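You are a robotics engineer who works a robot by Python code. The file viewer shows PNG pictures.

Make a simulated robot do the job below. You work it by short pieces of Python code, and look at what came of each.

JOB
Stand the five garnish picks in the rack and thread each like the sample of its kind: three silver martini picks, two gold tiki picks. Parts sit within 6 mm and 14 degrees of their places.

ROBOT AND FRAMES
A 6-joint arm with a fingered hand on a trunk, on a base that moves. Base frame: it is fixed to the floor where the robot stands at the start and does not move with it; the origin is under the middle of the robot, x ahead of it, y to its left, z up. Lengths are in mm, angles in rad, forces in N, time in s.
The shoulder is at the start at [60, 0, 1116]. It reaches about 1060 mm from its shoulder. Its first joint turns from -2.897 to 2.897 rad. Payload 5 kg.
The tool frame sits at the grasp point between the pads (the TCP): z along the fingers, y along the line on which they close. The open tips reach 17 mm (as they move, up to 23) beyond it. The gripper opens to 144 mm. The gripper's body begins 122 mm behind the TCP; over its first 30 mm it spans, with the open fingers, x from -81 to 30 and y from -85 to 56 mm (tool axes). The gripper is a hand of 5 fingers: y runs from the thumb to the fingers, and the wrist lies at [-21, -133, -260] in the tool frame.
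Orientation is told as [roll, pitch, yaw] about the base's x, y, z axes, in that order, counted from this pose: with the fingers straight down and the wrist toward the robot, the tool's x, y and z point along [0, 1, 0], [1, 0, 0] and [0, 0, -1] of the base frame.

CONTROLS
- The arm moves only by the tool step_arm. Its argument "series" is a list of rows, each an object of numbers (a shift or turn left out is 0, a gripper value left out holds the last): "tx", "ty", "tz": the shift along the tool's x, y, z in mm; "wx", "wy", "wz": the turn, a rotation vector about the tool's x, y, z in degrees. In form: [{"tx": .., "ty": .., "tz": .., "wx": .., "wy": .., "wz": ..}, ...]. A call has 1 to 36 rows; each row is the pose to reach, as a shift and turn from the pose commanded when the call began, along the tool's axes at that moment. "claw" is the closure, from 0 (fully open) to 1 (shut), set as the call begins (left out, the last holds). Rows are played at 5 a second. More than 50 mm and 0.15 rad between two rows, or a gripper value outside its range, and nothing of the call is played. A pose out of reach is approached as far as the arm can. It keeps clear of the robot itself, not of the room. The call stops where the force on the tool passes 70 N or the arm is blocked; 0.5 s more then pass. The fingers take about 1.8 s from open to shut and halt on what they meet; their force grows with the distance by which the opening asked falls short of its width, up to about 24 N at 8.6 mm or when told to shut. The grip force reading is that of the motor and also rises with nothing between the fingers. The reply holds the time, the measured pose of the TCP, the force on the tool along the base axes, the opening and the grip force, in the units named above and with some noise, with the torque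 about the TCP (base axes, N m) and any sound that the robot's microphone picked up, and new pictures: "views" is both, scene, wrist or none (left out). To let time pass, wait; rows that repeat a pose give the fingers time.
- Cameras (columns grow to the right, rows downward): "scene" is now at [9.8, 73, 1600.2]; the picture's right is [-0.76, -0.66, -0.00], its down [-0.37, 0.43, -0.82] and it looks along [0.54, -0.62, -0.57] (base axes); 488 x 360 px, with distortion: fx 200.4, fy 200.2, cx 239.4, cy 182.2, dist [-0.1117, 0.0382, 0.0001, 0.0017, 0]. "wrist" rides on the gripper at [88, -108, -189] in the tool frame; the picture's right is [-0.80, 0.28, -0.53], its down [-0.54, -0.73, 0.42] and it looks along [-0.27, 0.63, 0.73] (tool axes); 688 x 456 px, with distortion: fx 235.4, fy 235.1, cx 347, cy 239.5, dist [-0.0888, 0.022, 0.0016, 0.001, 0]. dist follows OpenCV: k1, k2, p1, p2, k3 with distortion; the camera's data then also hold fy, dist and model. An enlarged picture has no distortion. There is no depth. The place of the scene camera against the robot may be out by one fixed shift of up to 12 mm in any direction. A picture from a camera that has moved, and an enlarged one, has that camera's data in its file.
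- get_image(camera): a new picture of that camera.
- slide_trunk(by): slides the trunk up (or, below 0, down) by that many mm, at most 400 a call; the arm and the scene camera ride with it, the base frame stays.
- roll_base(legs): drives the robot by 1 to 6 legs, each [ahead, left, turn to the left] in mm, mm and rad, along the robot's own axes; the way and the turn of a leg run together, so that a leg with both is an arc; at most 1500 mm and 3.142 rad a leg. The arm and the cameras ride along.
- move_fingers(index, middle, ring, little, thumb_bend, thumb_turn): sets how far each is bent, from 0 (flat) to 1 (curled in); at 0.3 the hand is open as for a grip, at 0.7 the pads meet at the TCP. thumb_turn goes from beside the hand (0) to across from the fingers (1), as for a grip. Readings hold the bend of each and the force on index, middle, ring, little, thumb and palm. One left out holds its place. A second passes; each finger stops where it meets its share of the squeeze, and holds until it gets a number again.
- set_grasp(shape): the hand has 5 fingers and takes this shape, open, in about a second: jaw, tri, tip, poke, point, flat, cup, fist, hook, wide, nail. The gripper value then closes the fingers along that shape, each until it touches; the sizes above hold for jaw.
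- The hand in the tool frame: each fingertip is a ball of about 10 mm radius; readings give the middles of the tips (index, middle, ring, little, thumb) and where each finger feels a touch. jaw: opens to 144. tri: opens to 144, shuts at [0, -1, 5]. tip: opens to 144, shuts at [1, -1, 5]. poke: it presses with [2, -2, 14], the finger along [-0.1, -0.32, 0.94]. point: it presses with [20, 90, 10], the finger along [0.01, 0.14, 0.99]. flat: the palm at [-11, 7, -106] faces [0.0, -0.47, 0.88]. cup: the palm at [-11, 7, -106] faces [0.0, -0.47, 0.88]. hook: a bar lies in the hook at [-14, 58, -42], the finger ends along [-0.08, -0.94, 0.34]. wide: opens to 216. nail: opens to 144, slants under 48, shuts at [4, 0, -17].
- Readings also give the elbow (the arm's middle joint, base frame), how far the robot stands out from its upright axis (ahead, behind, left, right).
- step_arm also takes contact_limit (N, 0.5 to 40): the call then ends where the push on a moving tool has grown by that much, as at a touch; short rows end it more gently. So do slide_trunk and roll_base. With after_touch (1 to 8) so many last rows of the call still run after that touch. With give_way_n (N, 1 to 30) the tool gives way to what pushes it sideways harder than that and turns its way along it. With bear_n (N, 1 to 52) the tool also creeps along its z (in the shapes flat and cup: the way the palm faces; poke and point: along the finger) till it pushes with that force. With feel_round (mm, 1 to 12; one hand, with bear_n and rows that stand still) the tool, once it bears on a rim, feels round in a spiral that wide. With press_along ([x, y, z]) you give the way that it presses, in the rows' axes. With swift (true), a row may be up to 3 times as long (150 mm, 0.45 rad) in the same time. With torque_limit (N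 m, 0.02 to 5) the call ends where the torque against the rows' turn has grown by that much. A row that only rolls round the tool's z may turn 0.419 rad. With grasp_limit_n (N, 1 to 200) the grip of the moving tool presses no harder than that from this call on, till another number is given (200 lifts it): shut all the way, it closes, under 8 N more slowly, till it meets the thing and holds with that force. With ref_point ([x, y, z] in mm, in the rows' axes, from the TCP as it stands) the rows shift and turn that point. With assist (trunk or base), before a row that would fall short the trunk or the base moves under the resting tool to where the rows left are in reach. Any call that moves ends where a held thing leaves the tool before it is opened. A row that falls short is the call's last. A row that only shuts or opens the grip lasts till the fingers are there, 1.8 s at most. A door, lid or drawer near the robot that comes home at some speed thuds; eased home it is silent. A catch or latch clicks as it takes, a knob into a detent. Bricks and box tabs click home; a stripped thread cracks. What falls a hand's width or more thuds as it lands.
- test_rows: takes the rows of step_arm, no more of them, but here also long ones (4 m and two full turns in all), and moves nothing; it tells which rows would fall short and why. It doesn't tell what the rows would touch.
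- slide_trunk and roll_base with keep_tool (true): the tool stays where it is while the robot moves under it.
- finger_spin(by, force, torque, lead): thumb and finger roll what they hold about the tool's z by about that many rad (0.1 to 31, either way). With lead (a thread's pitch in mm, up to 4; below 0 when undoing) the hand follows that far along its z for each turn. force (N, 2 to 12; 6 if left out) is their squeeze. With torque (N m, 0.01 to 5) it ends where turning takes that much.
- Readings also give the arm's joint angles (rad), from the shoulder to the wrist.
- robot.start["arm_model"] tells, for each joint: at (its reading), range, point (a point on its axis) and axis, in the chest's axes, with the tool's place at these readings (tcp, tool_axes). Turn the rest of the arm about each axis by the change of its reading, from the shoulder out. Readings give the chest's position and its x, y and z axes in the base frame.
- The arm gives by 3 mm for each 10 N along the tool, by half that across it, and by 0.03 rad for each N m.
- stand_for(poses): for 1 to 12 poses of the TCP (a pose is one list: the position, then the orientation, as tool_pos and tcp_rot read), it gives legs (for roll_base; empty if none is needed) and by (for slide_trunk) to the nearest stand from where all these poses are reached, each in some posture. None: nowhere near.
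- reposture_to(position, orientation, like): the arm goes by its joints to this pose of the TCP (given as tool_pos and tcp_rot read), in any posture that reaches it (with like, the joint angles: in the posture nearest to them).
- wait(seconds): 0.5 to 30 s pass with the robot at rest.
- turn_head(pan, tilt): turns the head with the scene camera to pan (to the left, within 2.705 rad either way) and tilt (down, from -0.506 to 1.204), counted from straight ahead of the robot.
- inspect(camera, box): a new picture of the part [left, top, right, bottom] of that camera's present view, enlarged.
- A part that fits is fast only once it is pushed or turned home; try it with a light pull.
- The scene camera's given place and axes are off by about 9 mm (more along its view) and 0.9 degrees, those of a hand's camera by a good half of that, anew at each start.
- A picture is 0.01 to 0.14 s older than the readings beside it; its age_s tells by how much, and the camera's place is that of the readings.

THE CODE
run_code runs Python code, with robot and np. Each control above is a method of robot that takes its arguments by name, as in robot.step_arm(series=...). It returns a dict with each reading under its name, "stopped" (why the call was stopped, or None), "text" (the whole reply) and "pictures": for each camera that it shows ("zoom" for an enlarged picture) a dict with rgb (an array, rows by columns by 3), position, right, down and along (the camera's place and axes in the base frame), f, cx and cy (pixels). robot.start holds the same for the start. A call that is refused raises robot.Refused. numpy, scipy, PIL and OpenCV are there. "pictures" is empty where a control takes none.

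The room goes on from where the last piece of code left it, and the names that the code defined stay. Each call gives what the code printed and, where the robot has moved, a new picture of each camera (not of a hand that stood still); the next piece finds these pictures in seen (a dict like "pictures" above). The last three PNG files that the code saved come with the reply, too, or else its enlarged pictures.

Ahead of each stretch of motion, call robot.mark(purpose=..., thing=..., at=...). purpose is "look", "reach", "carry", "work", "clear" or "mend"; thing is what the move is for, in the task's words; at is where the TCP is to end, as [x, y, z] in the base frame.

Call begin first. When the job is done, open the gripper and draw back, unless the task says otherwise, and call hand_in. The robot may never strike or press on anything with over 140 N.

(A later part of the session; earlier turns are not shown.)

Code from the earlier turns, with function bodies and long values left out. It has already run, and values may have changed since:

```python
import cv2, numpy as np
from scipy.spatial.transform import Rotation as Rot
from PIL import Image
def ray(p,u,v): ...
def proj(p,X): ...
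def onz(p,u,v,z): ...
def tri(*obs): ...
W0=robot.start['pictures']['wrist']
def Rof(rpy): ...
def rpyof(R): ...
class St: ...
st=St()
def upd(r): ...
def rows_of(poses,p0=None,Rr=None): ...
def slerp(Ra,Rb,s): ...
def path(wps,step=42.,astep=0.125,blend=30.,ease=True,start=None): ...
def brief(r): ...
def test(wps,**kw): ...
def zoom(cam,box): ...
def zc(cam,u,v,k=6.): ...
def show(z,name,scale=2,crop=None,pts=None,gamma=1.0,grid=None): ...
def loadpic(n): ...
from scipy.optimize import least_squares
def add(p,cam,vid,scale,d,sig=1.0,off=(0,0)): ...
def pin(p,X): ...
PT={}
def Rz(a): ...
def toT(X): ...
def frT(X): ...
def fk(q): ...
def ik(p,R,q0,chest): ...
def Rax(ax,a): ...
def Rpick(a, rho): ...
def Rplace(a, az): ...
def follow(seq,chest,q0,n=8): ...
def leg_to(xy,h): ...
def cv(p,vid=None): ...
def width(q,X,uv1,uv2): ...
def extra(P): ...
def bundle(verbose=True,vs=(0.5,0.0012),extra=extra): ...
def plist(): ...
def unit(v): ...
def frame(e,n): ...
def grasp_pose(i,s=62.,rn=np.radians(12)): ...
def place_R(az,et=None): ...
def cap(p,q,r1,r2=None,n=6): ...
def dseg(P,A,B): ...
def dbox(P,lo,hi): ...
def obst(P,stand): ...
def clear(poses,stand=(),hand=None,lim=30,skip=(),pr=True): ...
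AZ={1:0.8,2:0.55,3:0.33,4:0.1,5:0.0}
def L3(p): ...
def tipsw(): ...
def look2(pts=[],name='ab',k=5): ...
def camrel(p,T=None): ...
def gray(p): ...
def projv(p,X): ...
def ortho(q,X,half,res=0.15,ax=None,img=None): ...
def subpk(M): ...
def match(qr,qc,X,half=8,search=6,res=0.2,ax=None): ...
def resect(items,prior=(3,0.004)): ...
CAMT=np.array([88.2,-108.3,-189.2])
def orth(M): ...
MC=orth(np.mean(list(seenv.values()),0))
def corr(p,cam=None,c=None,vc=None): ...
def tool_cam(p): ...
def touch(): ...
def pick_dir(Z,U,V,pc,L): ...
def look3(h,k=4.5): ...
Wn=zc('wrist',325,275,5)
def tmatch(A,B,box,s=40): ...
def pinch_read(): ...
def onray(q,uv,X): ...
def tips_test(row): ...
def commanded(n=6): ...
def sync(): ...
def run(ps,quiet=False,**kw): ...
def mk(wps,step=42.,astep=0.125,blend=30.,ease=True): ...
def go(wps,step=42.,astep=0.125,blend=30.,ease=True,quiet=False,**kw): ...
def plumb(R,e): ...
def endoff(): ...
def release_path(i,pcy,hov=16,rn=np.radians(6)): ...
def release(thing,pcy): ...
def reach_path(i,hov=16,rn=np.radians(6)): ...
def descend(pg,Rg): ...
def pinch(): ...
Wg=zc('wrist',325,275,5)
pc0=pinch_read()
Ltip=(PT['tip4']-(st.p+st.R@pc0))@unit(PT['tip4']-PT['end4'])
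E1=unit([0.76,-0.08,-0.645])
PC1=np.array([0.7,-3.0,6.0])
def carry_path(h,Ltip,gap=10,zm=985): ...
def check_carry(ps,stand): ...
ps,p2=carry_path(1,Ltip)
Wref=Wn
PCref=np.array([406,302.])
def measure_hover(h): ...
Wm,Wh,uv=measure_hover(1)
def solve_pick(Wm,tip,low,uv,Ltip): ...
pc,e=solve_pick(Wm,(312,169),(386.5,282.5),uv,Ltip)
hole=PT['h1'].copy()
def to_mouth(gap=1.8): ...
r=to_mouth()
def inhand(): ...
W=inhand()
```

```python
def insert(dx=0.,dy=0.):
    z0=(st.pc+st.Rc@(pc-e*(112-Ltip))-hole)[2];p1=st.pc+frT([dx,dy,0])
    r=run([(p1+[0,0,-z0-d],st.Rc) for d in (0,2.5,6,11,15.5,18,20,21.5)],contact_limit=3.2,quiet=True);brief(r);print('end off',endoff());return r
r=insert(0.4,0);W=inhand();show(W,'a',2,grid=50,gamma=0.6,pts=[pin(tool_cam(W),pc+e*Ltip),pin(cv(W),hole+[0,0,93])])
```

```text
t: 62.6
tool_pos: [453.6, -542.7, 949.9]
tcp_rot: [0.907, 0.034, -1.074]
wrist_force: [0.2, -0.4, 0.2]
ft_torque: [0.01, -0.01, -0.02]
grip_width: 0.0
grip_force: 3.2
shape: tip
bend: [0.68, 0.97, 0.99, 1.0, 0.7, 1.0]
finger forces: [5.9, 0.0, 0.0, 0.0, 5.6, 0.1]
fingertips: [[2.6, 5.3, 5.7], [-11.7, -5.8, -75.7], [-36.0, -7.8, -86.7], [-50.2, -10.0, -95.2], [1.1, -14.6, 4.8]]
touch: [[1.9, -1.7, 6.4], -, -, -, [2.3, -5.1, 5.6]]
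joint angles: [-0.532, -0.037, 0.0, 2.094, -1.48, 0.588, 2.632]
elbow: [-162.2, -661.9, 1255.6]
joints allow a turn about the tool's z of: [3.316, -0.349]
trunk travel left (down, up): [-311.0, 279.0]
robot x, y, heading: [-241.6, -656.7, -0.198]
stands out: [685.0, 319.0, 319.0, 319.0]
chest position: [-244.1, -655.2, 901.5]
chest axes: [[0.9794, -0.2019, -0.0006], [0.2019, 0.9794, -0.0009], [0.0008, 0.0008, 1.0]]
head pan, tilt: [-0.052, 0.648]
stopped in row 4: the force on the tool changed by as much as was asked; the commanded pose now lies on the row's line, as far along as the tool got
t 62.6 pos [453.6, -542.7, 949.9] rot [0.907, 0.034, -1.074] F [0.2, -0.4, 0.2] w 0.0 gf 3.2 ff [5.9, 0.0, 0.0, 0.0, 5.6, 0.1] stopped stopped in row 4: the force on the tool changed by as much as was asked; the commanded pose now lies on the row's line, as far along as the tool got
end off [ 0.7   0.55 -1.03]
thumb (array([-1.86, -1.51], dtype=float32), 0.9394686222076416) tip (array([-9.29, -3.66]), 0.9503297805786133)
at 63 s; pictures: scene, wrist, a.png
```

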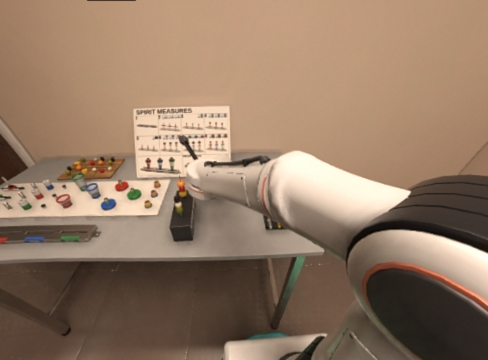

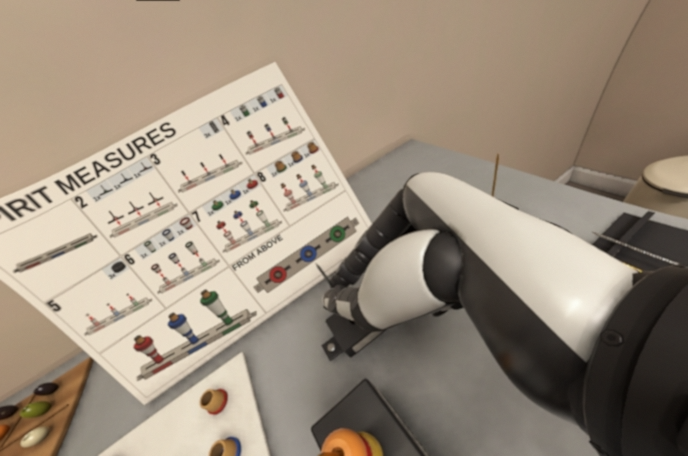

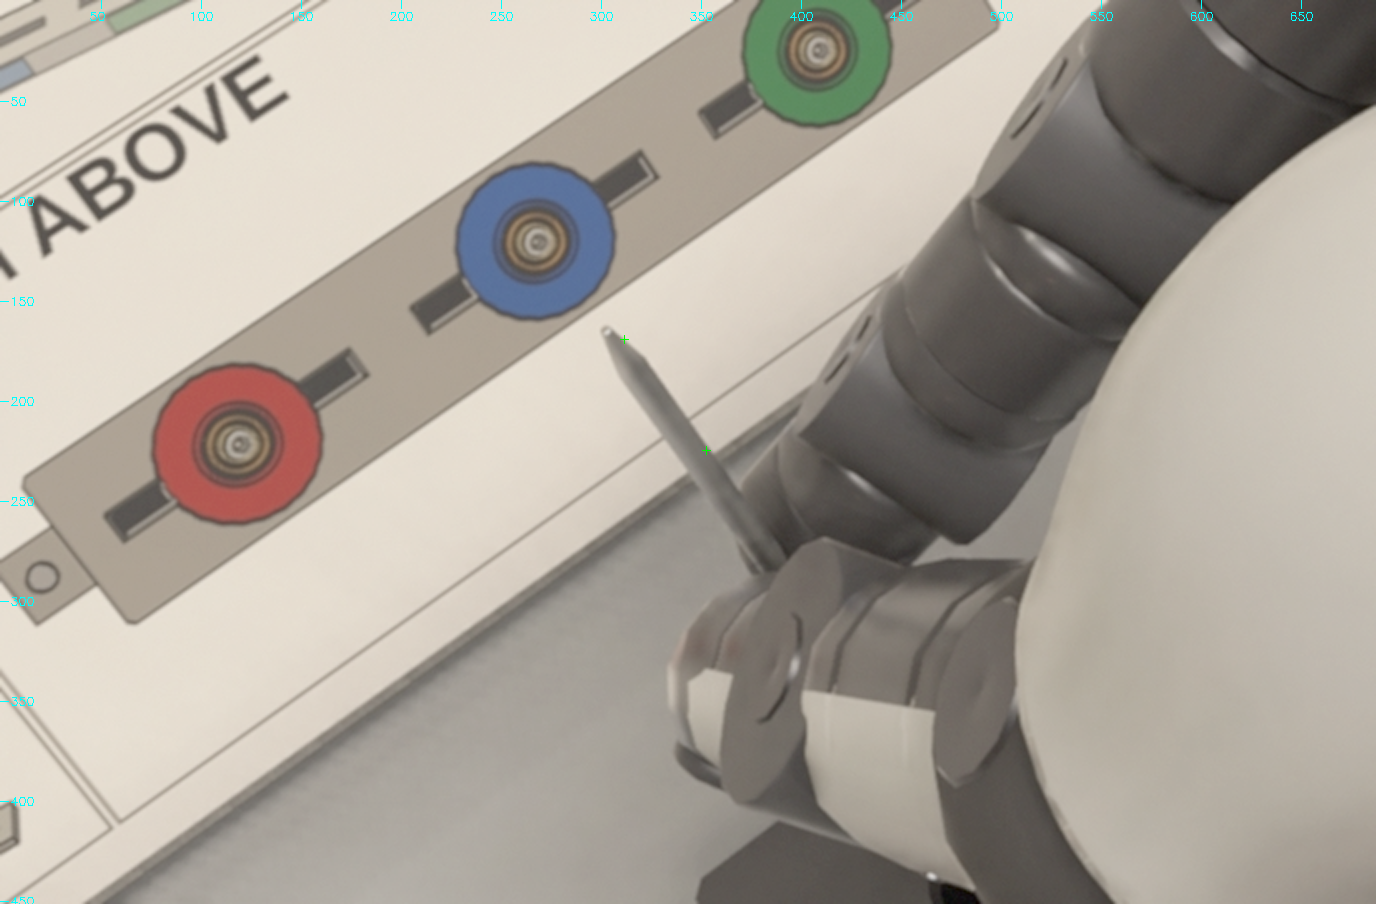

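```python
Wz=zc('wrist',350,318,6)
th=np.linspace(0,2*np.pi,13)
circ=lambda X,r:[X+r*np.array([np.cos(t),np.sin(t),0]) for t in th]
show(Wz,'a',4,crop=(200,100,520,340),grid=20,gamma=0.45,pts=[pin(cv(Wz),x) for x in circ(hole,6)]+[pin(cv(Wz),PT['scrL'])])
show(W,'b',4,crop=(270,110,520,340),grid=20,gamma=0.6)
Wh=zc('wrist',330,345,5);show(Wh,'c',2,grid=50,gamma=0.6,pts=[pin(cv(Wh),PT[n]) for n in ('h1','scrL','lMa','lMd')])
print([ (n,pin(cv(W),PT[n])*2) for n in ('cRed','cBlue','cGreen')])
```

```text
[('cRed', array([244.47, 437.96])), ('cBlue', array([539.46, 236.46])), ('cGreen', array([820.06,  45.86]))]
at 63 s; pictures: a.png, b.png, c.png
```

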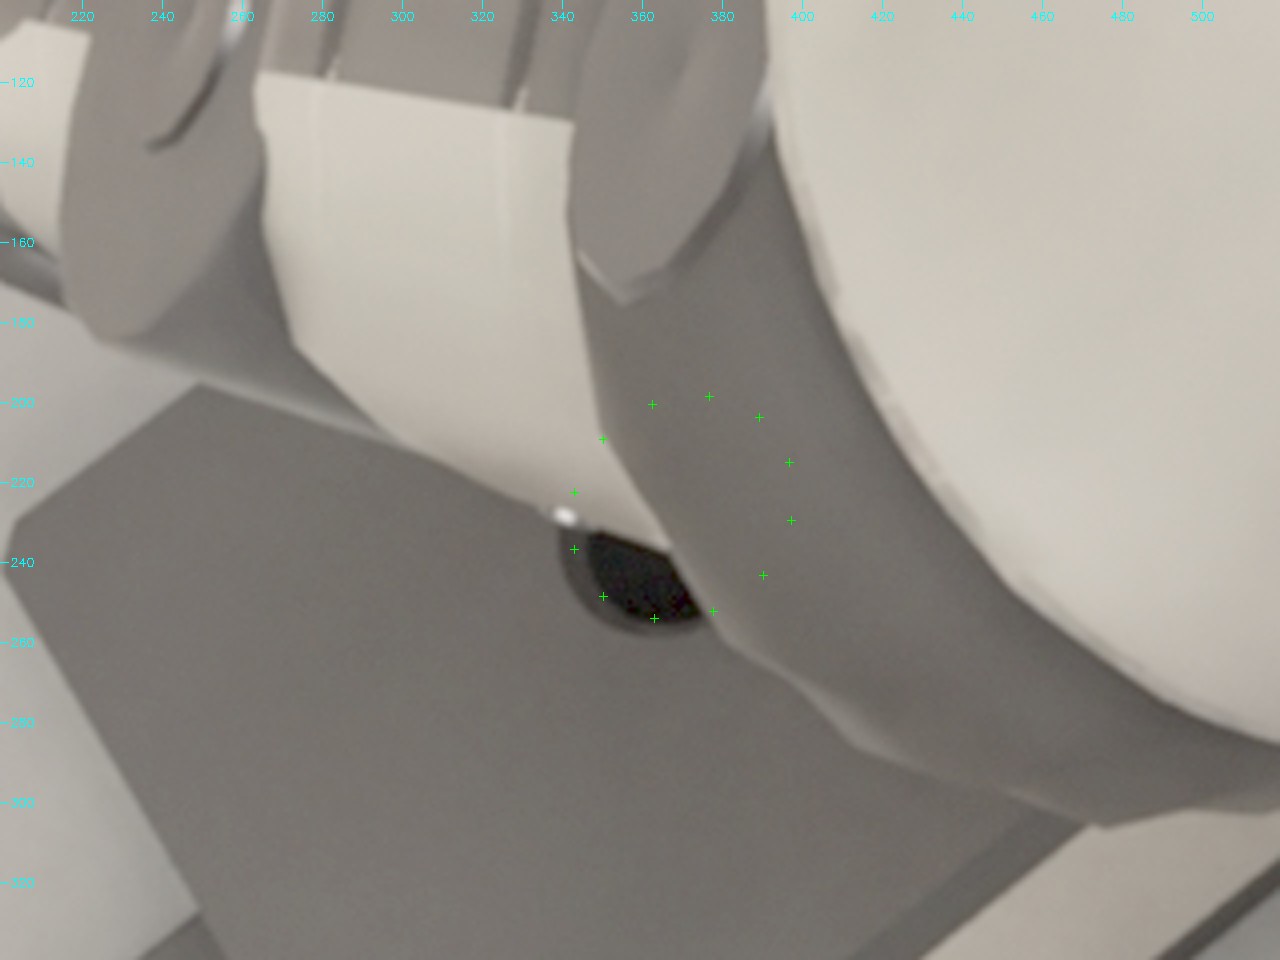

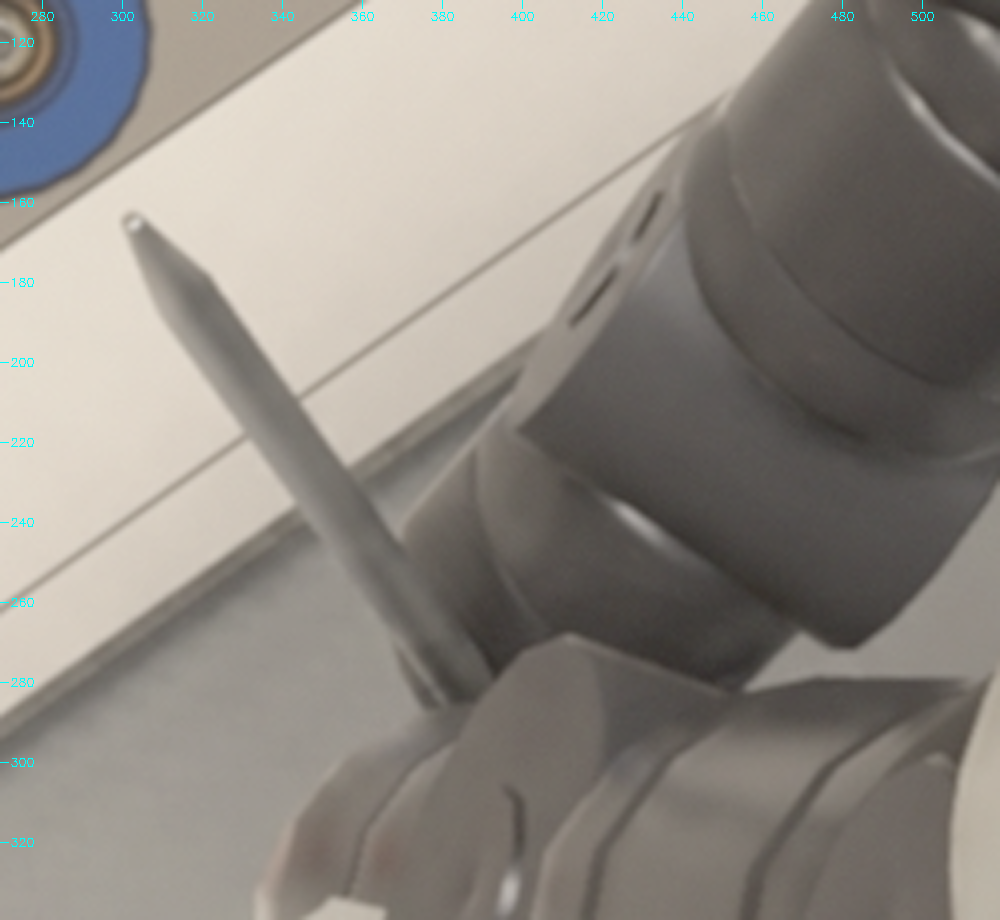

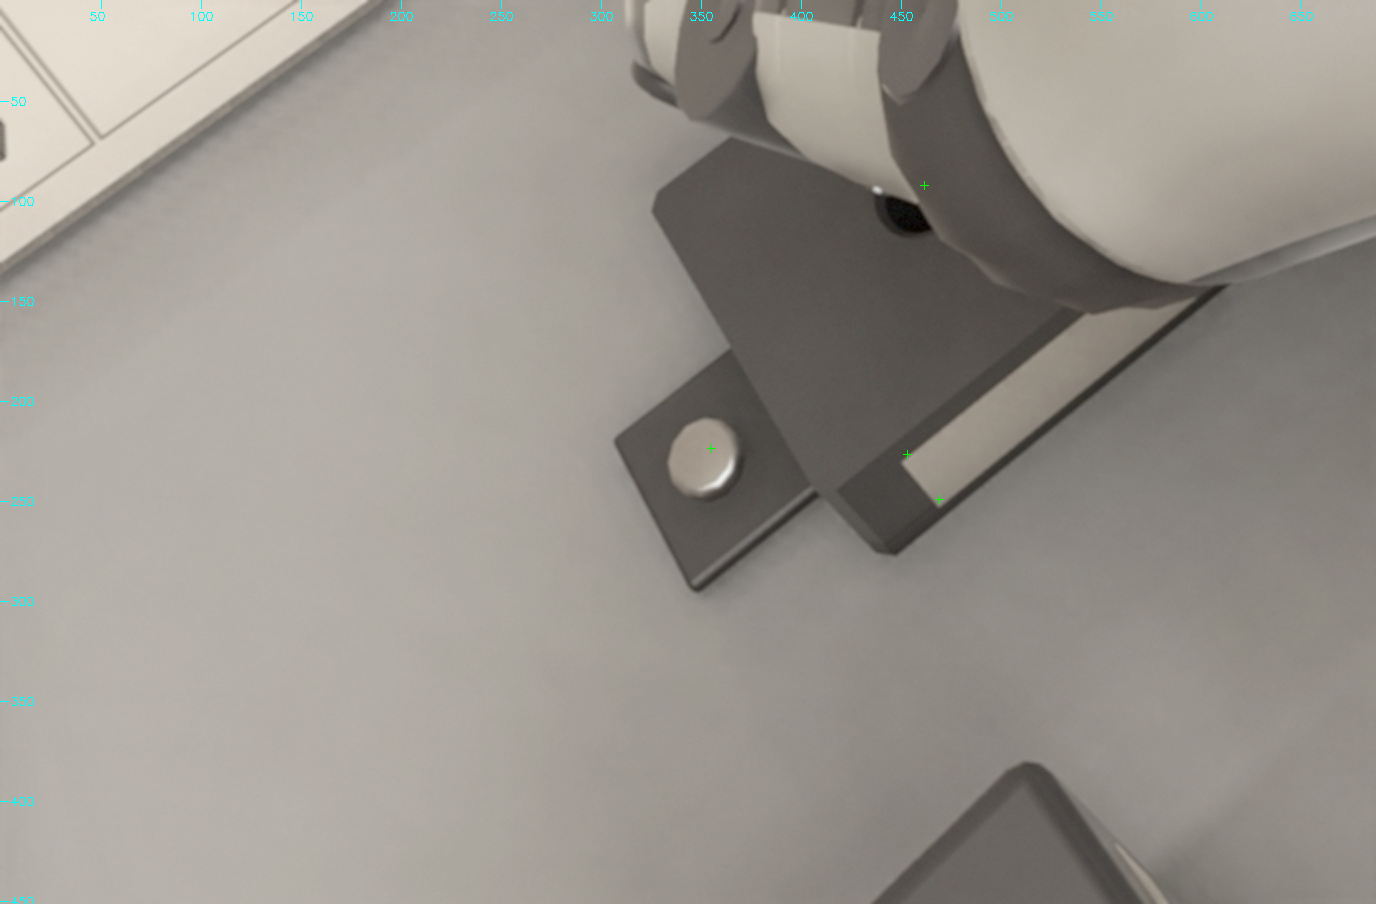

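```python
x,err=resect([(Wh,PT['scrL'],703/2,458/2),(Wh,PT['lMa'],902/2,462/2),(W,PT['cRed'],240/2,444/2),(W,PT['cBlue'],538/2,242/2),(W,PT['cGreen'],818/2,50/2)],prior=(1.5,0.002));print(toT(x[:3]),np.degrees(x[3:]),err)
qz=corr(Wz,'wrist',vc=x)
pc_,e_,L_=pc,e,Ltip
for Ltip in (47.9,48.6,49.5):
    pc,e=solve_pick(W,(303,165),(384.5,281.5),np.array([399.5,303.5]),Ltip);print(Ltip,endoff()+toT(x[:3]))
Ltip=48.6;pc,e=solve_pick(W,(303,165),(384.5,281.5),np.array([399.5,303.5]),Ltip)
acc=np.mean([zc('wrist',350,318,6)['rgb'].astype(float) for i in range(4)],0)
im=np.clip(acc*4,0,255).astype(np.uint8)
endw=st.p+x[:3]+st.R@(pc-e*(112-Ltip))
show(im,'a',10,crop=(320,200,410,275),grid=10,gamma=0.6,pts=[pin(qz,X) for X in circ(hole,6)])
show(im,'b',10,crop=(320,200,410,275),grid=10,gamma=0.6,pts=[pin(qz,X) for X in circ(endw,4.5)])
```

```text
[ 0.59 -1.   -0.38] [-0.05 -0.03  0.06] [ 0.39 -0.19 -0.    0.16  0.03 -0.07 -0.28 -0.04 -0.03  0.14]
pinch px [399.76 303.32] pc [ 2.01 -4.65  5.97] e [ 0.81 -0.03 -0.59] e.n 0.4207651984328265 tilt [1.8  0.99]
47.9 [-0.6  -1.47 -0.88]
pinch px [399.76 303.32] pc [ 2.01 -4.65  5.97] e [ 0.8  -0.04 -0.6 ] e.n -0.2213181686098474 tilt [0.91 1.02]
48.6 [ 0.41 -1.48 -0.2 ]
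pinch px [399.76 303.32] pc [ 2.01 -4.65  5.97] e [ 0.79 -0.05 -0.61] e.n -1.0057911415145109 tilt [-0.17  1.04]
49.5 [ 1.6  -1.49  0.69]
pinch px [399.76 303.32] pc [ 2.01 -4.65  5.97] e [ 0.8  -0.04 -0.6 ] e.n -0.2213181686098474 tilt [0.91 1.02]
at 63 s; pictures: a.png, b.png
```

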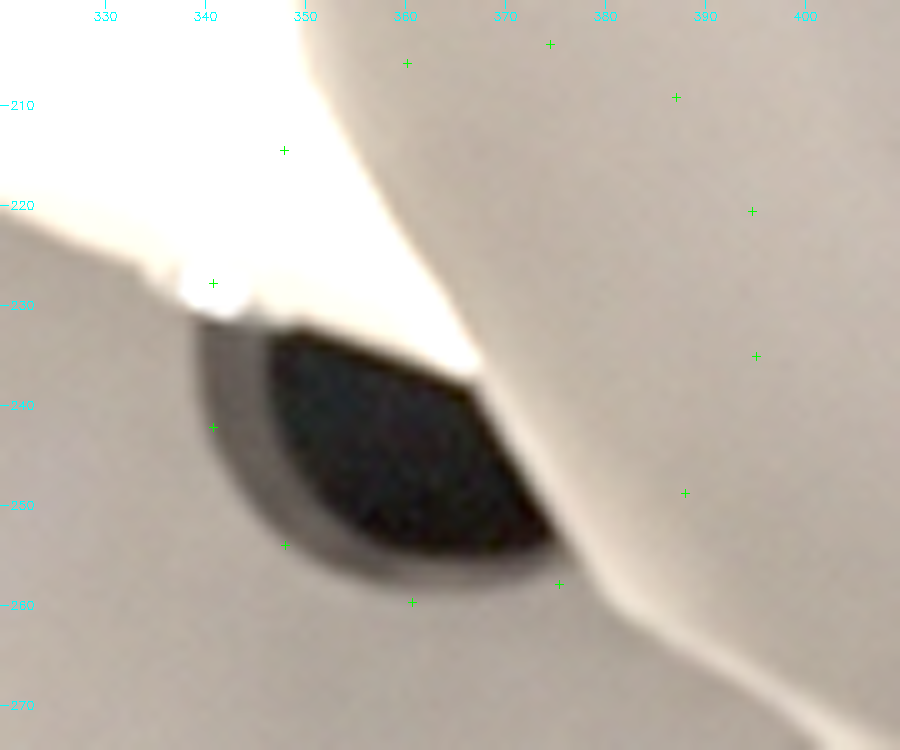

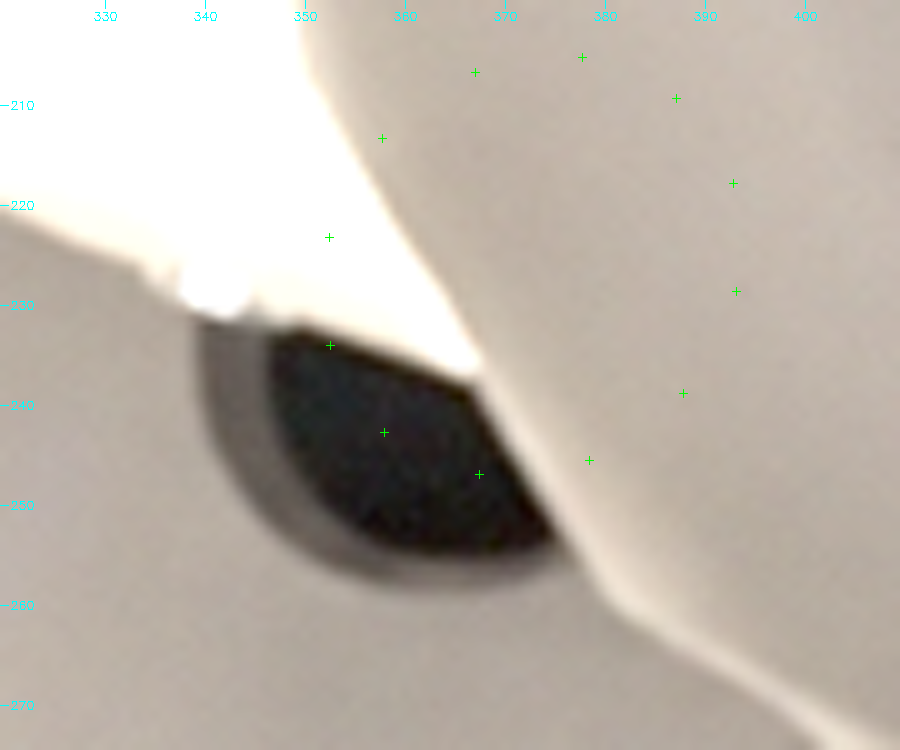

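```python
from scipy.ndimage import map_coordinates, gaussian_filter1d
def shaft_fit(Z,tip,low,dbg=None):
    tip=np.array(tip,float);low=np.array(low,float);d=unit(low-tip);n=np.array([d[1],-d[0]]);Ln=np.linalg.norm(low-tip)
    img=np.sqrt(Z['rgb'].astype(float)+5);t=np.arange(-16,16.01,0.25);S=[];A=[];B=[]
    for s in np.arange(24,Ln-5,2.):
        P=tip[None,None]+(s+np.arange(-1,1.1,1))[:,None,None]*d+t[None,:,None]*n
        g=0
        for c in range(3):
            pr=map_coordinates(img[...,c],[P[...,1],P[...,0]],order=3,prefilter=False).mean(0);g=g+gaussian_filter1d(pr,2,order=1)**2
        g=np.sqrt(g);hw=9.2-1.2*s/Ln
        ia=np.where(np.abs(t+hw)<3.2)[0];ib=np.where(np.abs(t-hw)<3.2)[0]
        S.append(s);A.append(t[ia[np.argmax(g[ia])]]);B.append(t[ib[np.argmax(g[ib])]])
    S,A,B=map(np.array,(S,A,B))
    def f(x):
        c=x[0]+x[1]*S/Ln;hw=x[2]*(1-0.15*S/Ln);return np.r_[A-(c-hw),B-(c+hw),(x[0])/2]
    s=least_squares(f,[0,0,9.],loss='cauchy',f_scale=0.3);x=s.x
    print('shaft fit',x,'inliers',np.mean(np.abs(s.fun)<0.5).round(2))
    tip2=tip+x[0]*n;low2=low+(x[0]+x[1])*n
    if dbg:
        pts=[tip+s_*d+(x[0]+x[1]*s_/Ln+sg*x[2]*(1-0.15*s_/Ln))*n for s_ in np.arange(24,Ln,18.) for sg in (-1,1)]+[tip2]
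        show(Z,dbg,4,crop=(270,110,520,340),grid=20,gamma=0.6,pts=pts)
    return tip2,low2
print(shaft_fit(Wn,(318,170),(391,280)))
print(shaft_fit(Wm,(312,169),(387,282.5),'b'))
t2,l2=shaft_fit(W,(303,165),(386,282),'a');print(t2,l2)
for Ltip in (47.9,48.6,49.5):
    pc,e=solve_pick(W,t2,l2,np.array([401.5,302]),Ltip);print(Ltip,endoff()+toT(x[:3]))
```

```text
shaft fit [-0.62  1.62  7.72] inliers 0.74
(array([317.48, 170.34]), array([391.83, 279.45]))
shaft fit [-0.3   2.72  8.11] inliers 0.68
(array([311.75, 169.17]), array([389.02, 281.17]))
shaft fit [-0.66  1.48  8.09] inliers 0.73
[302.46 165.38] [386.66 281.53]
pinch px [401.5 302. ] pc [ 1.85 -4.32  5.73] e [ 0.81 -0.04 -0.58] e.n -0.052162890768498324 tilt [1.81 1.67]
47.9 [-0.61 -2.67 -0.85]
pinch px [401.5 302. ] pc [ 1.85 -4.32  5.73] e [ 0.81 -0.05 -0.59] e.n -0.6869266192630135 tilt [0.92 1.68]
48.6 [ 0.39 -2.67 -0.18]
pinch px [401.5 302. ] pc [ 1.85 -4.32  5.73] e [ 0.8  -0.06 -0.6 ] e.n -1.4623068952919753 tilt [-0.16  1.7 ]
49.5 [ 1.59 -2.65  0.72]
at 63 s; pictures: b.png, a.png
```

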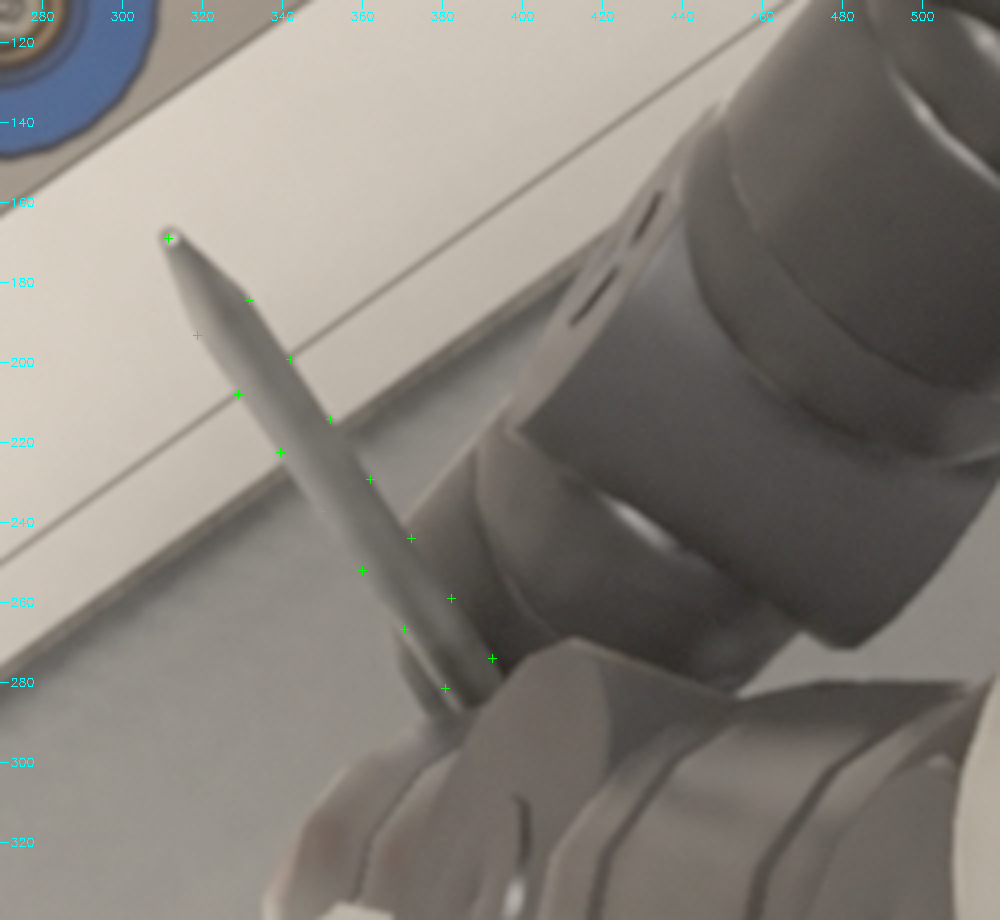

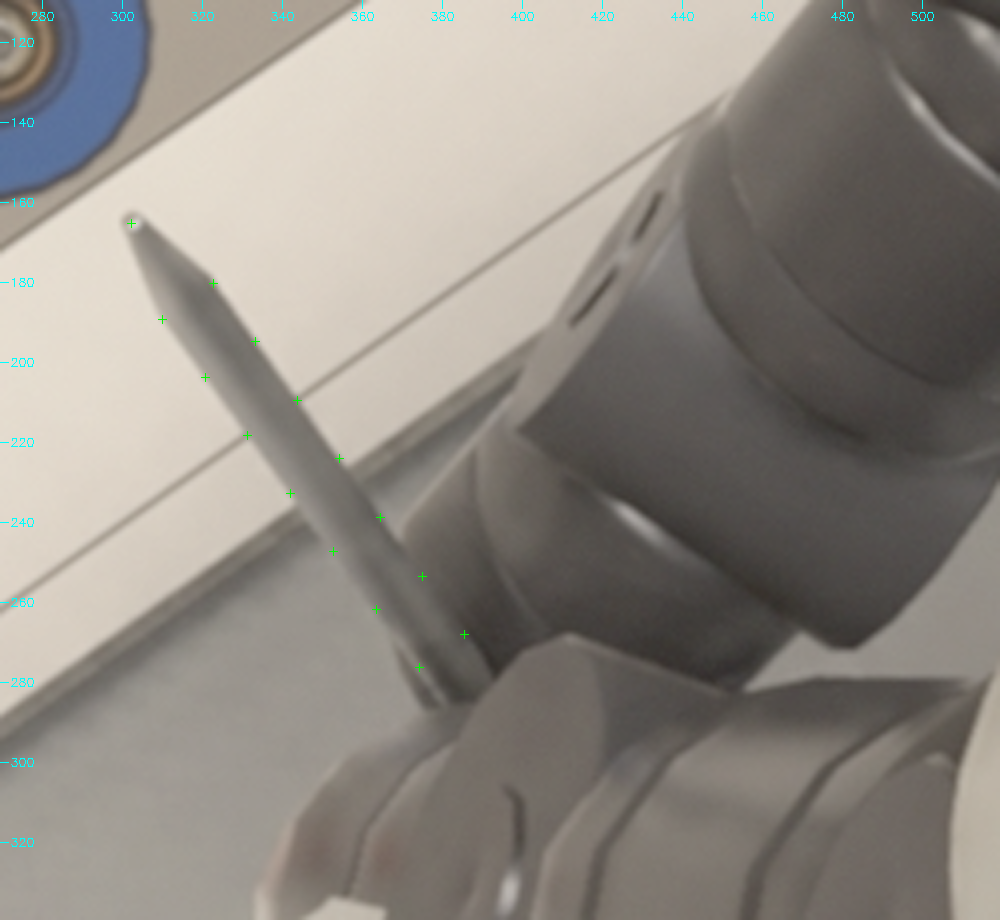

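```python
Ltip=48.6;pc,e=solve_pick(W,t2,l2,np.array([401.5,302]),Ltip);Wm=W
hole=PT['h1']-x[:3]
Rv=plumb(st.R,e);pv=hole+[0,0,1.5]-Rv@(pc-e*(112-Ltip))
r=run([(st.pc+[0,0,1.5],st.Rc),(pv,Rv),(pv,Rv)]);print('end off',endoff())
W=inhand()
def rim(name='a'):
    Wz=zc('wrist',350,318,6);qz=cv(Wz);endw=st.p+st.R@(pc-e*(112-Ltip));u,v=pin(qz,hole)
    A=show(np.clip(Wz['rgb']*2.,0,255).astype(np.uint8),None,6,crop=(u-55,v-45,u+55,v+55),grid=10,gamma=0.6,pts=[pin(qz,X) for X in circ(hole,6)])
    B=show(np.clip(Wz['rgb']*2.,0,255).astype(np.uint8),None,6,crop=(u-55,v-45,u+55,v+55),grid=10,gamma=0.6,pts=[pin(qz,X) for X in circ(endw,4.5)])
    Image.fromarray(np.hstack([A,B])).save(name+'.png');return Wz
Wz=rim()
```

```text
pinch px [401.5 302. ] pc [ 1.85 -4.32  5.73] e [ 0.81 -0.05 -0.59] e.n -0.6869266192630135 tilt [0.92 1.68]
t 63.3 pos [451.0, -541.0, 953.0] rot [0.938, 0.047, -1.074] F [0.1, 0.2, -0.6] w 0.0 gf 3.3 ff [5.6, 0.0, 0.0, 0.0, 5.6, 0.0] stopped None
   err [-1.45  0.39  1.62] [ 0.04  0.04 -0.07] touch: [[2.8, -1.9, 7.0], -, -, -, [2.0, -5.1, 6.1]]
end off [-1.5   0.42  3.12]
thumb (array([0.47, 0.06], dtype=float32), 0.9406723976135254) tip (array([3.7 , 0.35]), 0.9256035685539246)
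at 63 s; pictures: scene, wrist, a.png
```

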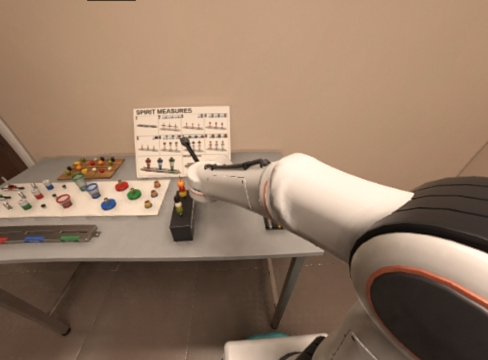

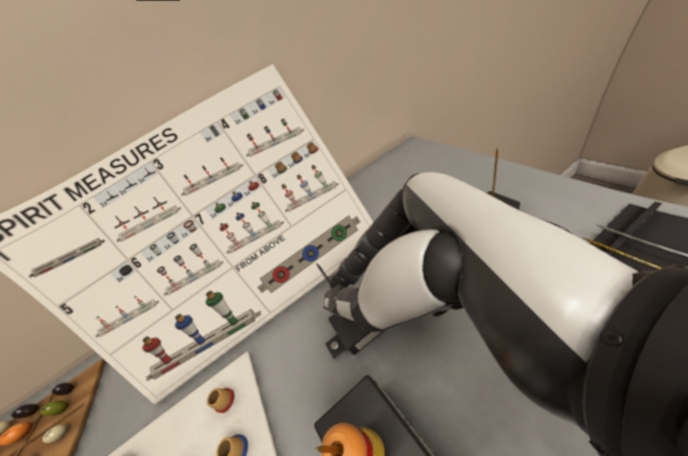

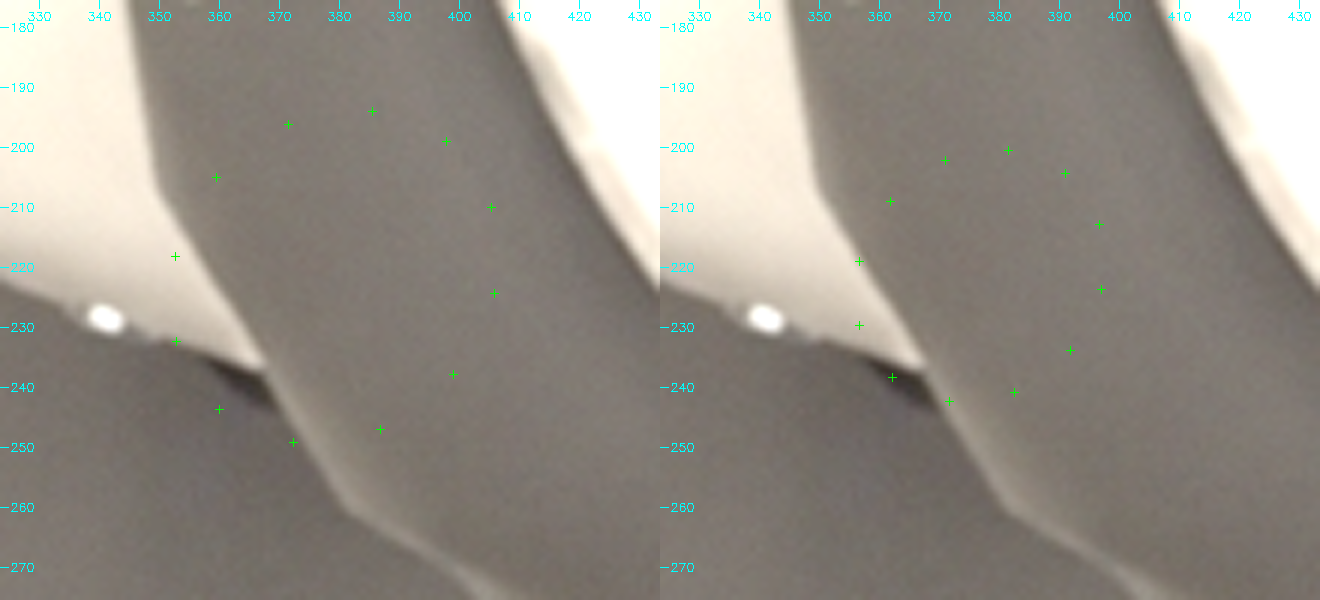

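```python
cu=unit(PT['cGreen']-PT['cRed']);cn=PT['cBR']-PT['cTR'];cn=unit(cn-cu*(cu@cn));CAX=(cu,cn)
REF={'scrL':(corr(Wh,'wrist',vc=x),None,7.5)}
for n in ('cRed','cBlue','cGreen'): REF[n]=(corr(Wm,'wrist',vc=x),CAX,13)
# anchor each reference exactly on its point
def anchor(n,uv):
    q,ax,h=REF[n];q=dict(q);d=np.array(uv)-pin(q,PT[n]);q['cx']+=d[0];q['cy']+=d[1];REF[n]=(q,ax,h)
anchor('scrL',(703/2,458/2));anchor('cRed',(240/2,444/2));anchor('cBlue',(538/2,242/2));anchor('cGreen',(818/2,50/2))
def full_wrist(): return dict(W0,tool=(st.p.copy(),st.R.copy()),cam='wrist',position=st.p+st.R@CAMT,right=st.R@MC[:,0],down=st.R@MC[:,1],along=st.R@MC[:,2])
def wpix(X):
    p=full_wrist();p.pop('_M',None);return projv(cv(p),np.array(X,float))
def locate(names,extra=[],prior=(1.5,0.0015)):
    it=list(extra)
    for n in names:
        u,v=wpix(PT[n])
        if not(15<u<673 and 15<v<441): continue
        Z=zc('wrist',u,v,5);q,ax,h=REF[n];uv,mx,_=match(q,cv(Z),PT[n],half=h,search=4,res=0.15,ax=ax)
        print('  ',n,round(mx,2),uv-pin(cv(Z),PT[n]),end='')
        if mx>0.75: it.append((Z,PT[n],*uv))
    x,err=resect(it,prior=prior);q=cv(it[0][0]);Rr=Rot.from_rotvec(x[3:]).as_matrix()
    def shift(X): return q['position']+x[:3]+Rr@(X-q['position'])-X
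    print('\n   shift at tcp',toT(shift(st.p)),'rot',np.degrees(x[3:]),'res',err);return shift
sh=locate(['scrL','cRed','cBlue','cGreen'])
t2,l2=shaft_fit(W,(306.7,165.3),(387,281.5));pc,e=solve_pick(W,t2,l2,np.array([402,302]),Ltip);Wm=W
hole=PT['h1']-sh(PT['h1']);print('end off',endoff());Wz=rim()
```

```text
scrL 1.0 [-2.24  3.42]   cRed 0.99 [-2.91 -0.81]   cBlue 0.99 [-0.47 -1.58]   cGreen 0.88 [ 0.   -2.45]
   shift at tcp [ 1.89 -0.29 -2.52] rot [-0.03 -0.    0.09] res [ 0.25 -0.09  0.03 -0.01 -0.29  0.01 -0.02  0.09]
shaft fit [-0.39  0.68  8.09] inliers 0.71
pinch px [401.78 302.16] pc [ 1.73 -4.26  5.83] e [ 0.8  -0.04 -0.6 ] e.n -0.6829522945301695 tilt [-0.56 -0.64]
end off [0.51 1.75 0.83]
at 63 s; pictures: a.png
```

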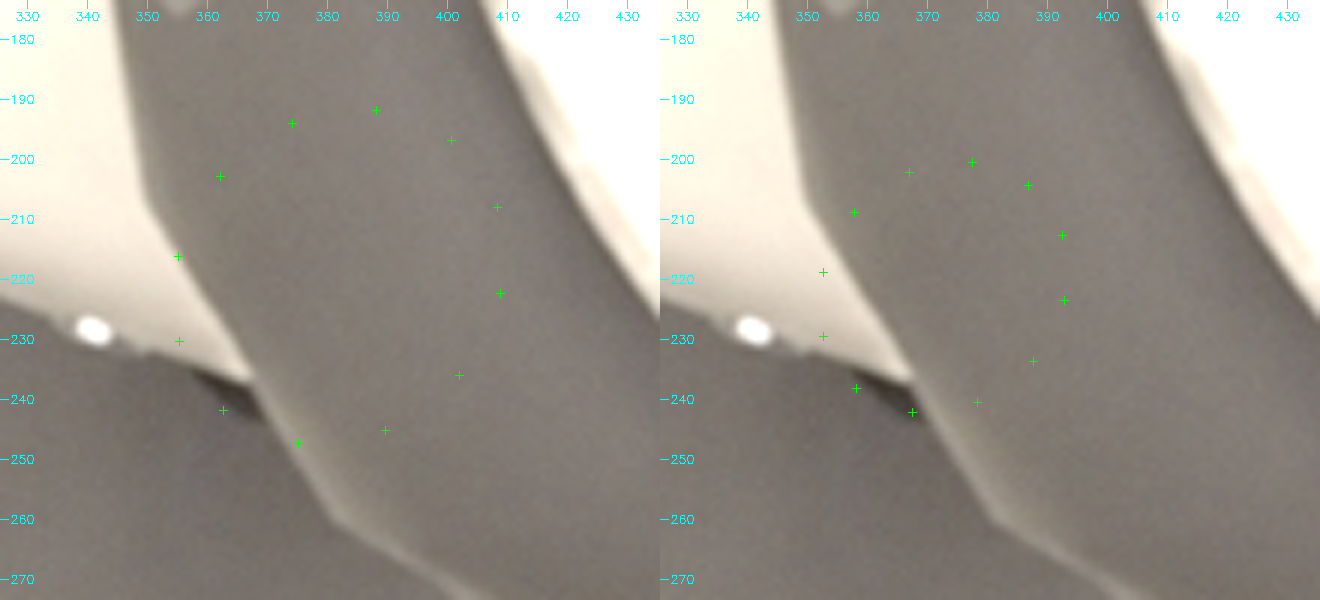

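```python
def insert(dx=0.,dy=0.):
    z0=endoff()[2];p1=st.pc+frT([dx,dy,0])
    r=run([(p1,st.Rc)]+[(p1+[0,0,-z0-d],st.Rc) for d in (0.5,2,4,7,11,15,18,20,21.5)],contact_limit=3.2,quiet=True);brief(r);print('end off',endoff());return r
import io,contextlib
def run(ps,quiet=False,**kw):
    r=upd(robot.step_arm(series=rows_of(ps,st.pc,st.Rc),**kw))
    if r['stopped'] or 'out of reach' in r['text'] or 'cut short' in r['text']: print('!!',r['text'].split('\n')[-1]);sync()
    else: st.pc,st.Rc=np.array(ps[-1][0],float),ps[-1][1]
    for l in r['text'].split('\n'):
        if 'sound' in l or 'heard' in l: print('!!',l)
    if not quiet: brief(r);print('   err',toT(st.p-st.pc),np.degrees(Rot.from_matrix(st.R@st.Rc.T).as_rotvec()),touch())
    return r
r=insert(-0.7,-1.3);W=inhand();show(W,'a',2,grid=50,gamma=0.6,pts=[pin(tool_cam(W),pc+e*Ltip),pin(cv(W),PT['h1']+[0,0,93])])
```

```text
!! stopped in row 5: the force on the tool changed by as much as was asked; the commanded pose now lies on the row's line, as far along as the tool got
t 64.8 pos [451.8, -543.8, 948.6] rot [0.937, 0.046, -1.075] F [-0.2, 0.5, 0.0] w 0.0 gf 2.7 ff [5.6, 0.0, 0.0, 0.0, 5.5, 0.0] stopped stopped in row 5: the force on the tool changed by as much as was asked; the commanded pose now lies on the row's line, as far along as the tool got
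end off [ 1.87 -0.93 -3.58]
thumb (array([-0.65, -0.46], dtype=float32), 0.9359501004219055) tip (array([-8.35, -3.51]), 0.9146825075149536)
at 65 s; pictures: scene, wrist, a.png
```

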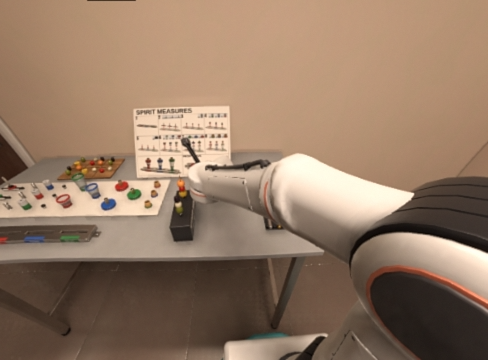

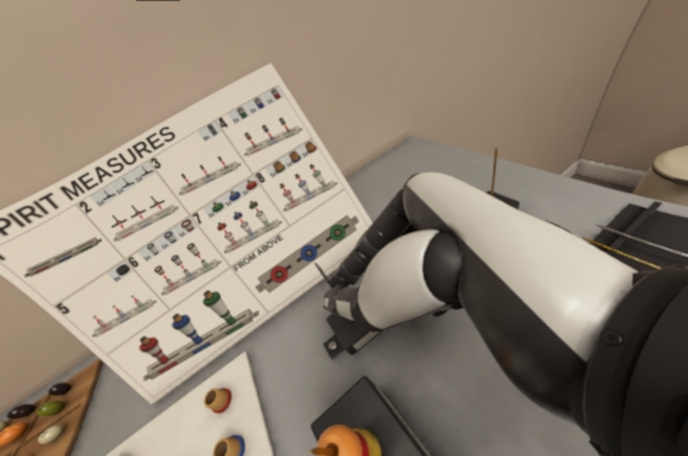

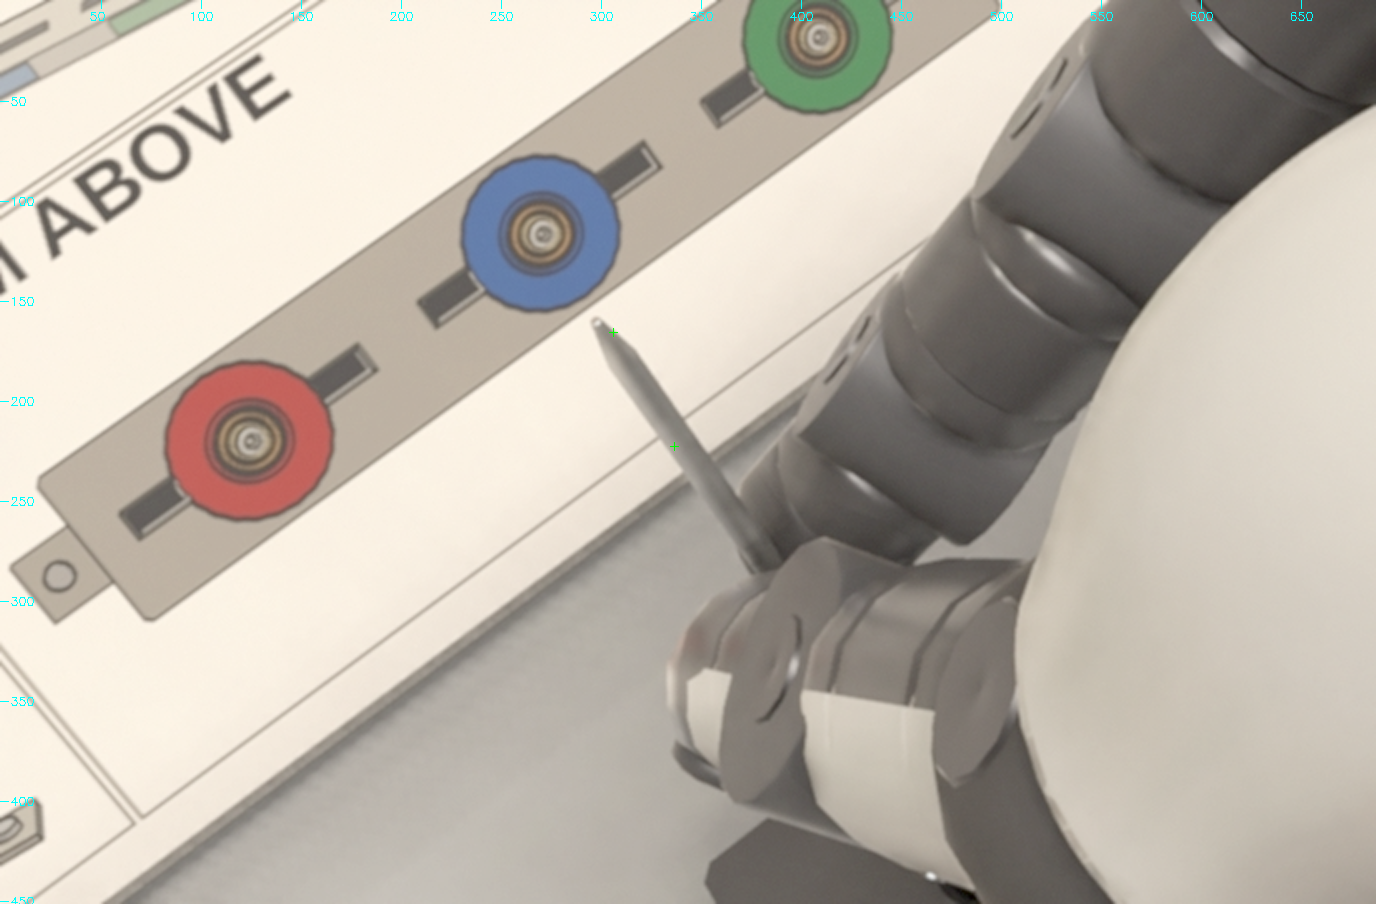

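```python
sh=locate(['scrL','cRed','cBlue','cGreen'])
t2,l2=shaft_fit(W,(298.3,161.5),(384,281),'b')
hole=PT['h1']-sh(PT['h1'])
for Ltip in (48.6,49.3,50,51):
    pc,e=solve_pick(W,t2,l2,np.array([401.3,301.5]),Ltip);print(Ltip,'end off',endoff())
Ltip=49.3;pc,e=solve_pick(W,t2,l2,np.array([401.3,301.5]),Ltip)
Wz=rim();print(toT(st.p-st.pc),st.r['fingertips'],touch())
```

```text
scrL 1.0 [ 0.36 -0.65]   cRed 1.0 [ 1.75 -1.58]   cBlue 1.0 [ 3.   -1.54]   cGreen 0.88 [ 2.37 -1.77]
   shift at tcp [ 0.45  0.55 -0.45] rot [-0.01 -0.01  0.11] res [ 0.34 -0.04 -0.   -0.03 -0.3  -0.01 -0.01  0.09]
shaft fit [-0.18 -0.47  8.11] inliers 0.79
pinch px [398.99 303.15] pc [ 2.13 -4.64  6.12] e [ 0.82 -0.02 -0.58] e.n 0.7010149430676492 tilt [ 1.6  -0.37]
48.6 end off [-1.84  0.3  -1.32]
pinch px [398.99 303.15] pc [ 2.13 -4.64  6.12] e [ 0.81 -0.03 -0.59] e.n 0.05137946412627206 tilt [ 0.7  -0.35]
49.3 end off [-0.83  0.28 -0.64]
pinch px [398.99 303.15] pc [ 2.13 -4.64  6.12] e [ 0.8  -0.04 -0.6 ] e.n -0.5695849316449303 tilt [-0.16 -0.33]
50 end off [0.11 0.26 0.06]
pinch px [398.99 303.15] pc [ 2.13 -4.64  6.12] e [ 0.79 -0.06 -0.61] e.n -1.4110256644039907 tilt [-1.34 -0.31]
51 end off [1.36 0.22 1.07]
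pinch px [398.99 303.15] pc [ 2.13 -4.64  6.12] e [ 0.81 -0.03 -0.59] e.n 0.05137946412627206 tilt [ 0.7  -0.35]
[ 0.63 -0.7  -0.74] [[2.6, 5.3, 5.7], [-11.7, -5.8, -75.7], [-36.0, -7.8, -86.7], [-50.2, -10.0, -95.2], [1.1, -14.6, 4.8]] touch: [[2.6, -2.0, 6.4], -, -, -, [2.8, -5.3, 6.8]]
at 65 s; pictures: b.png, a.png
```

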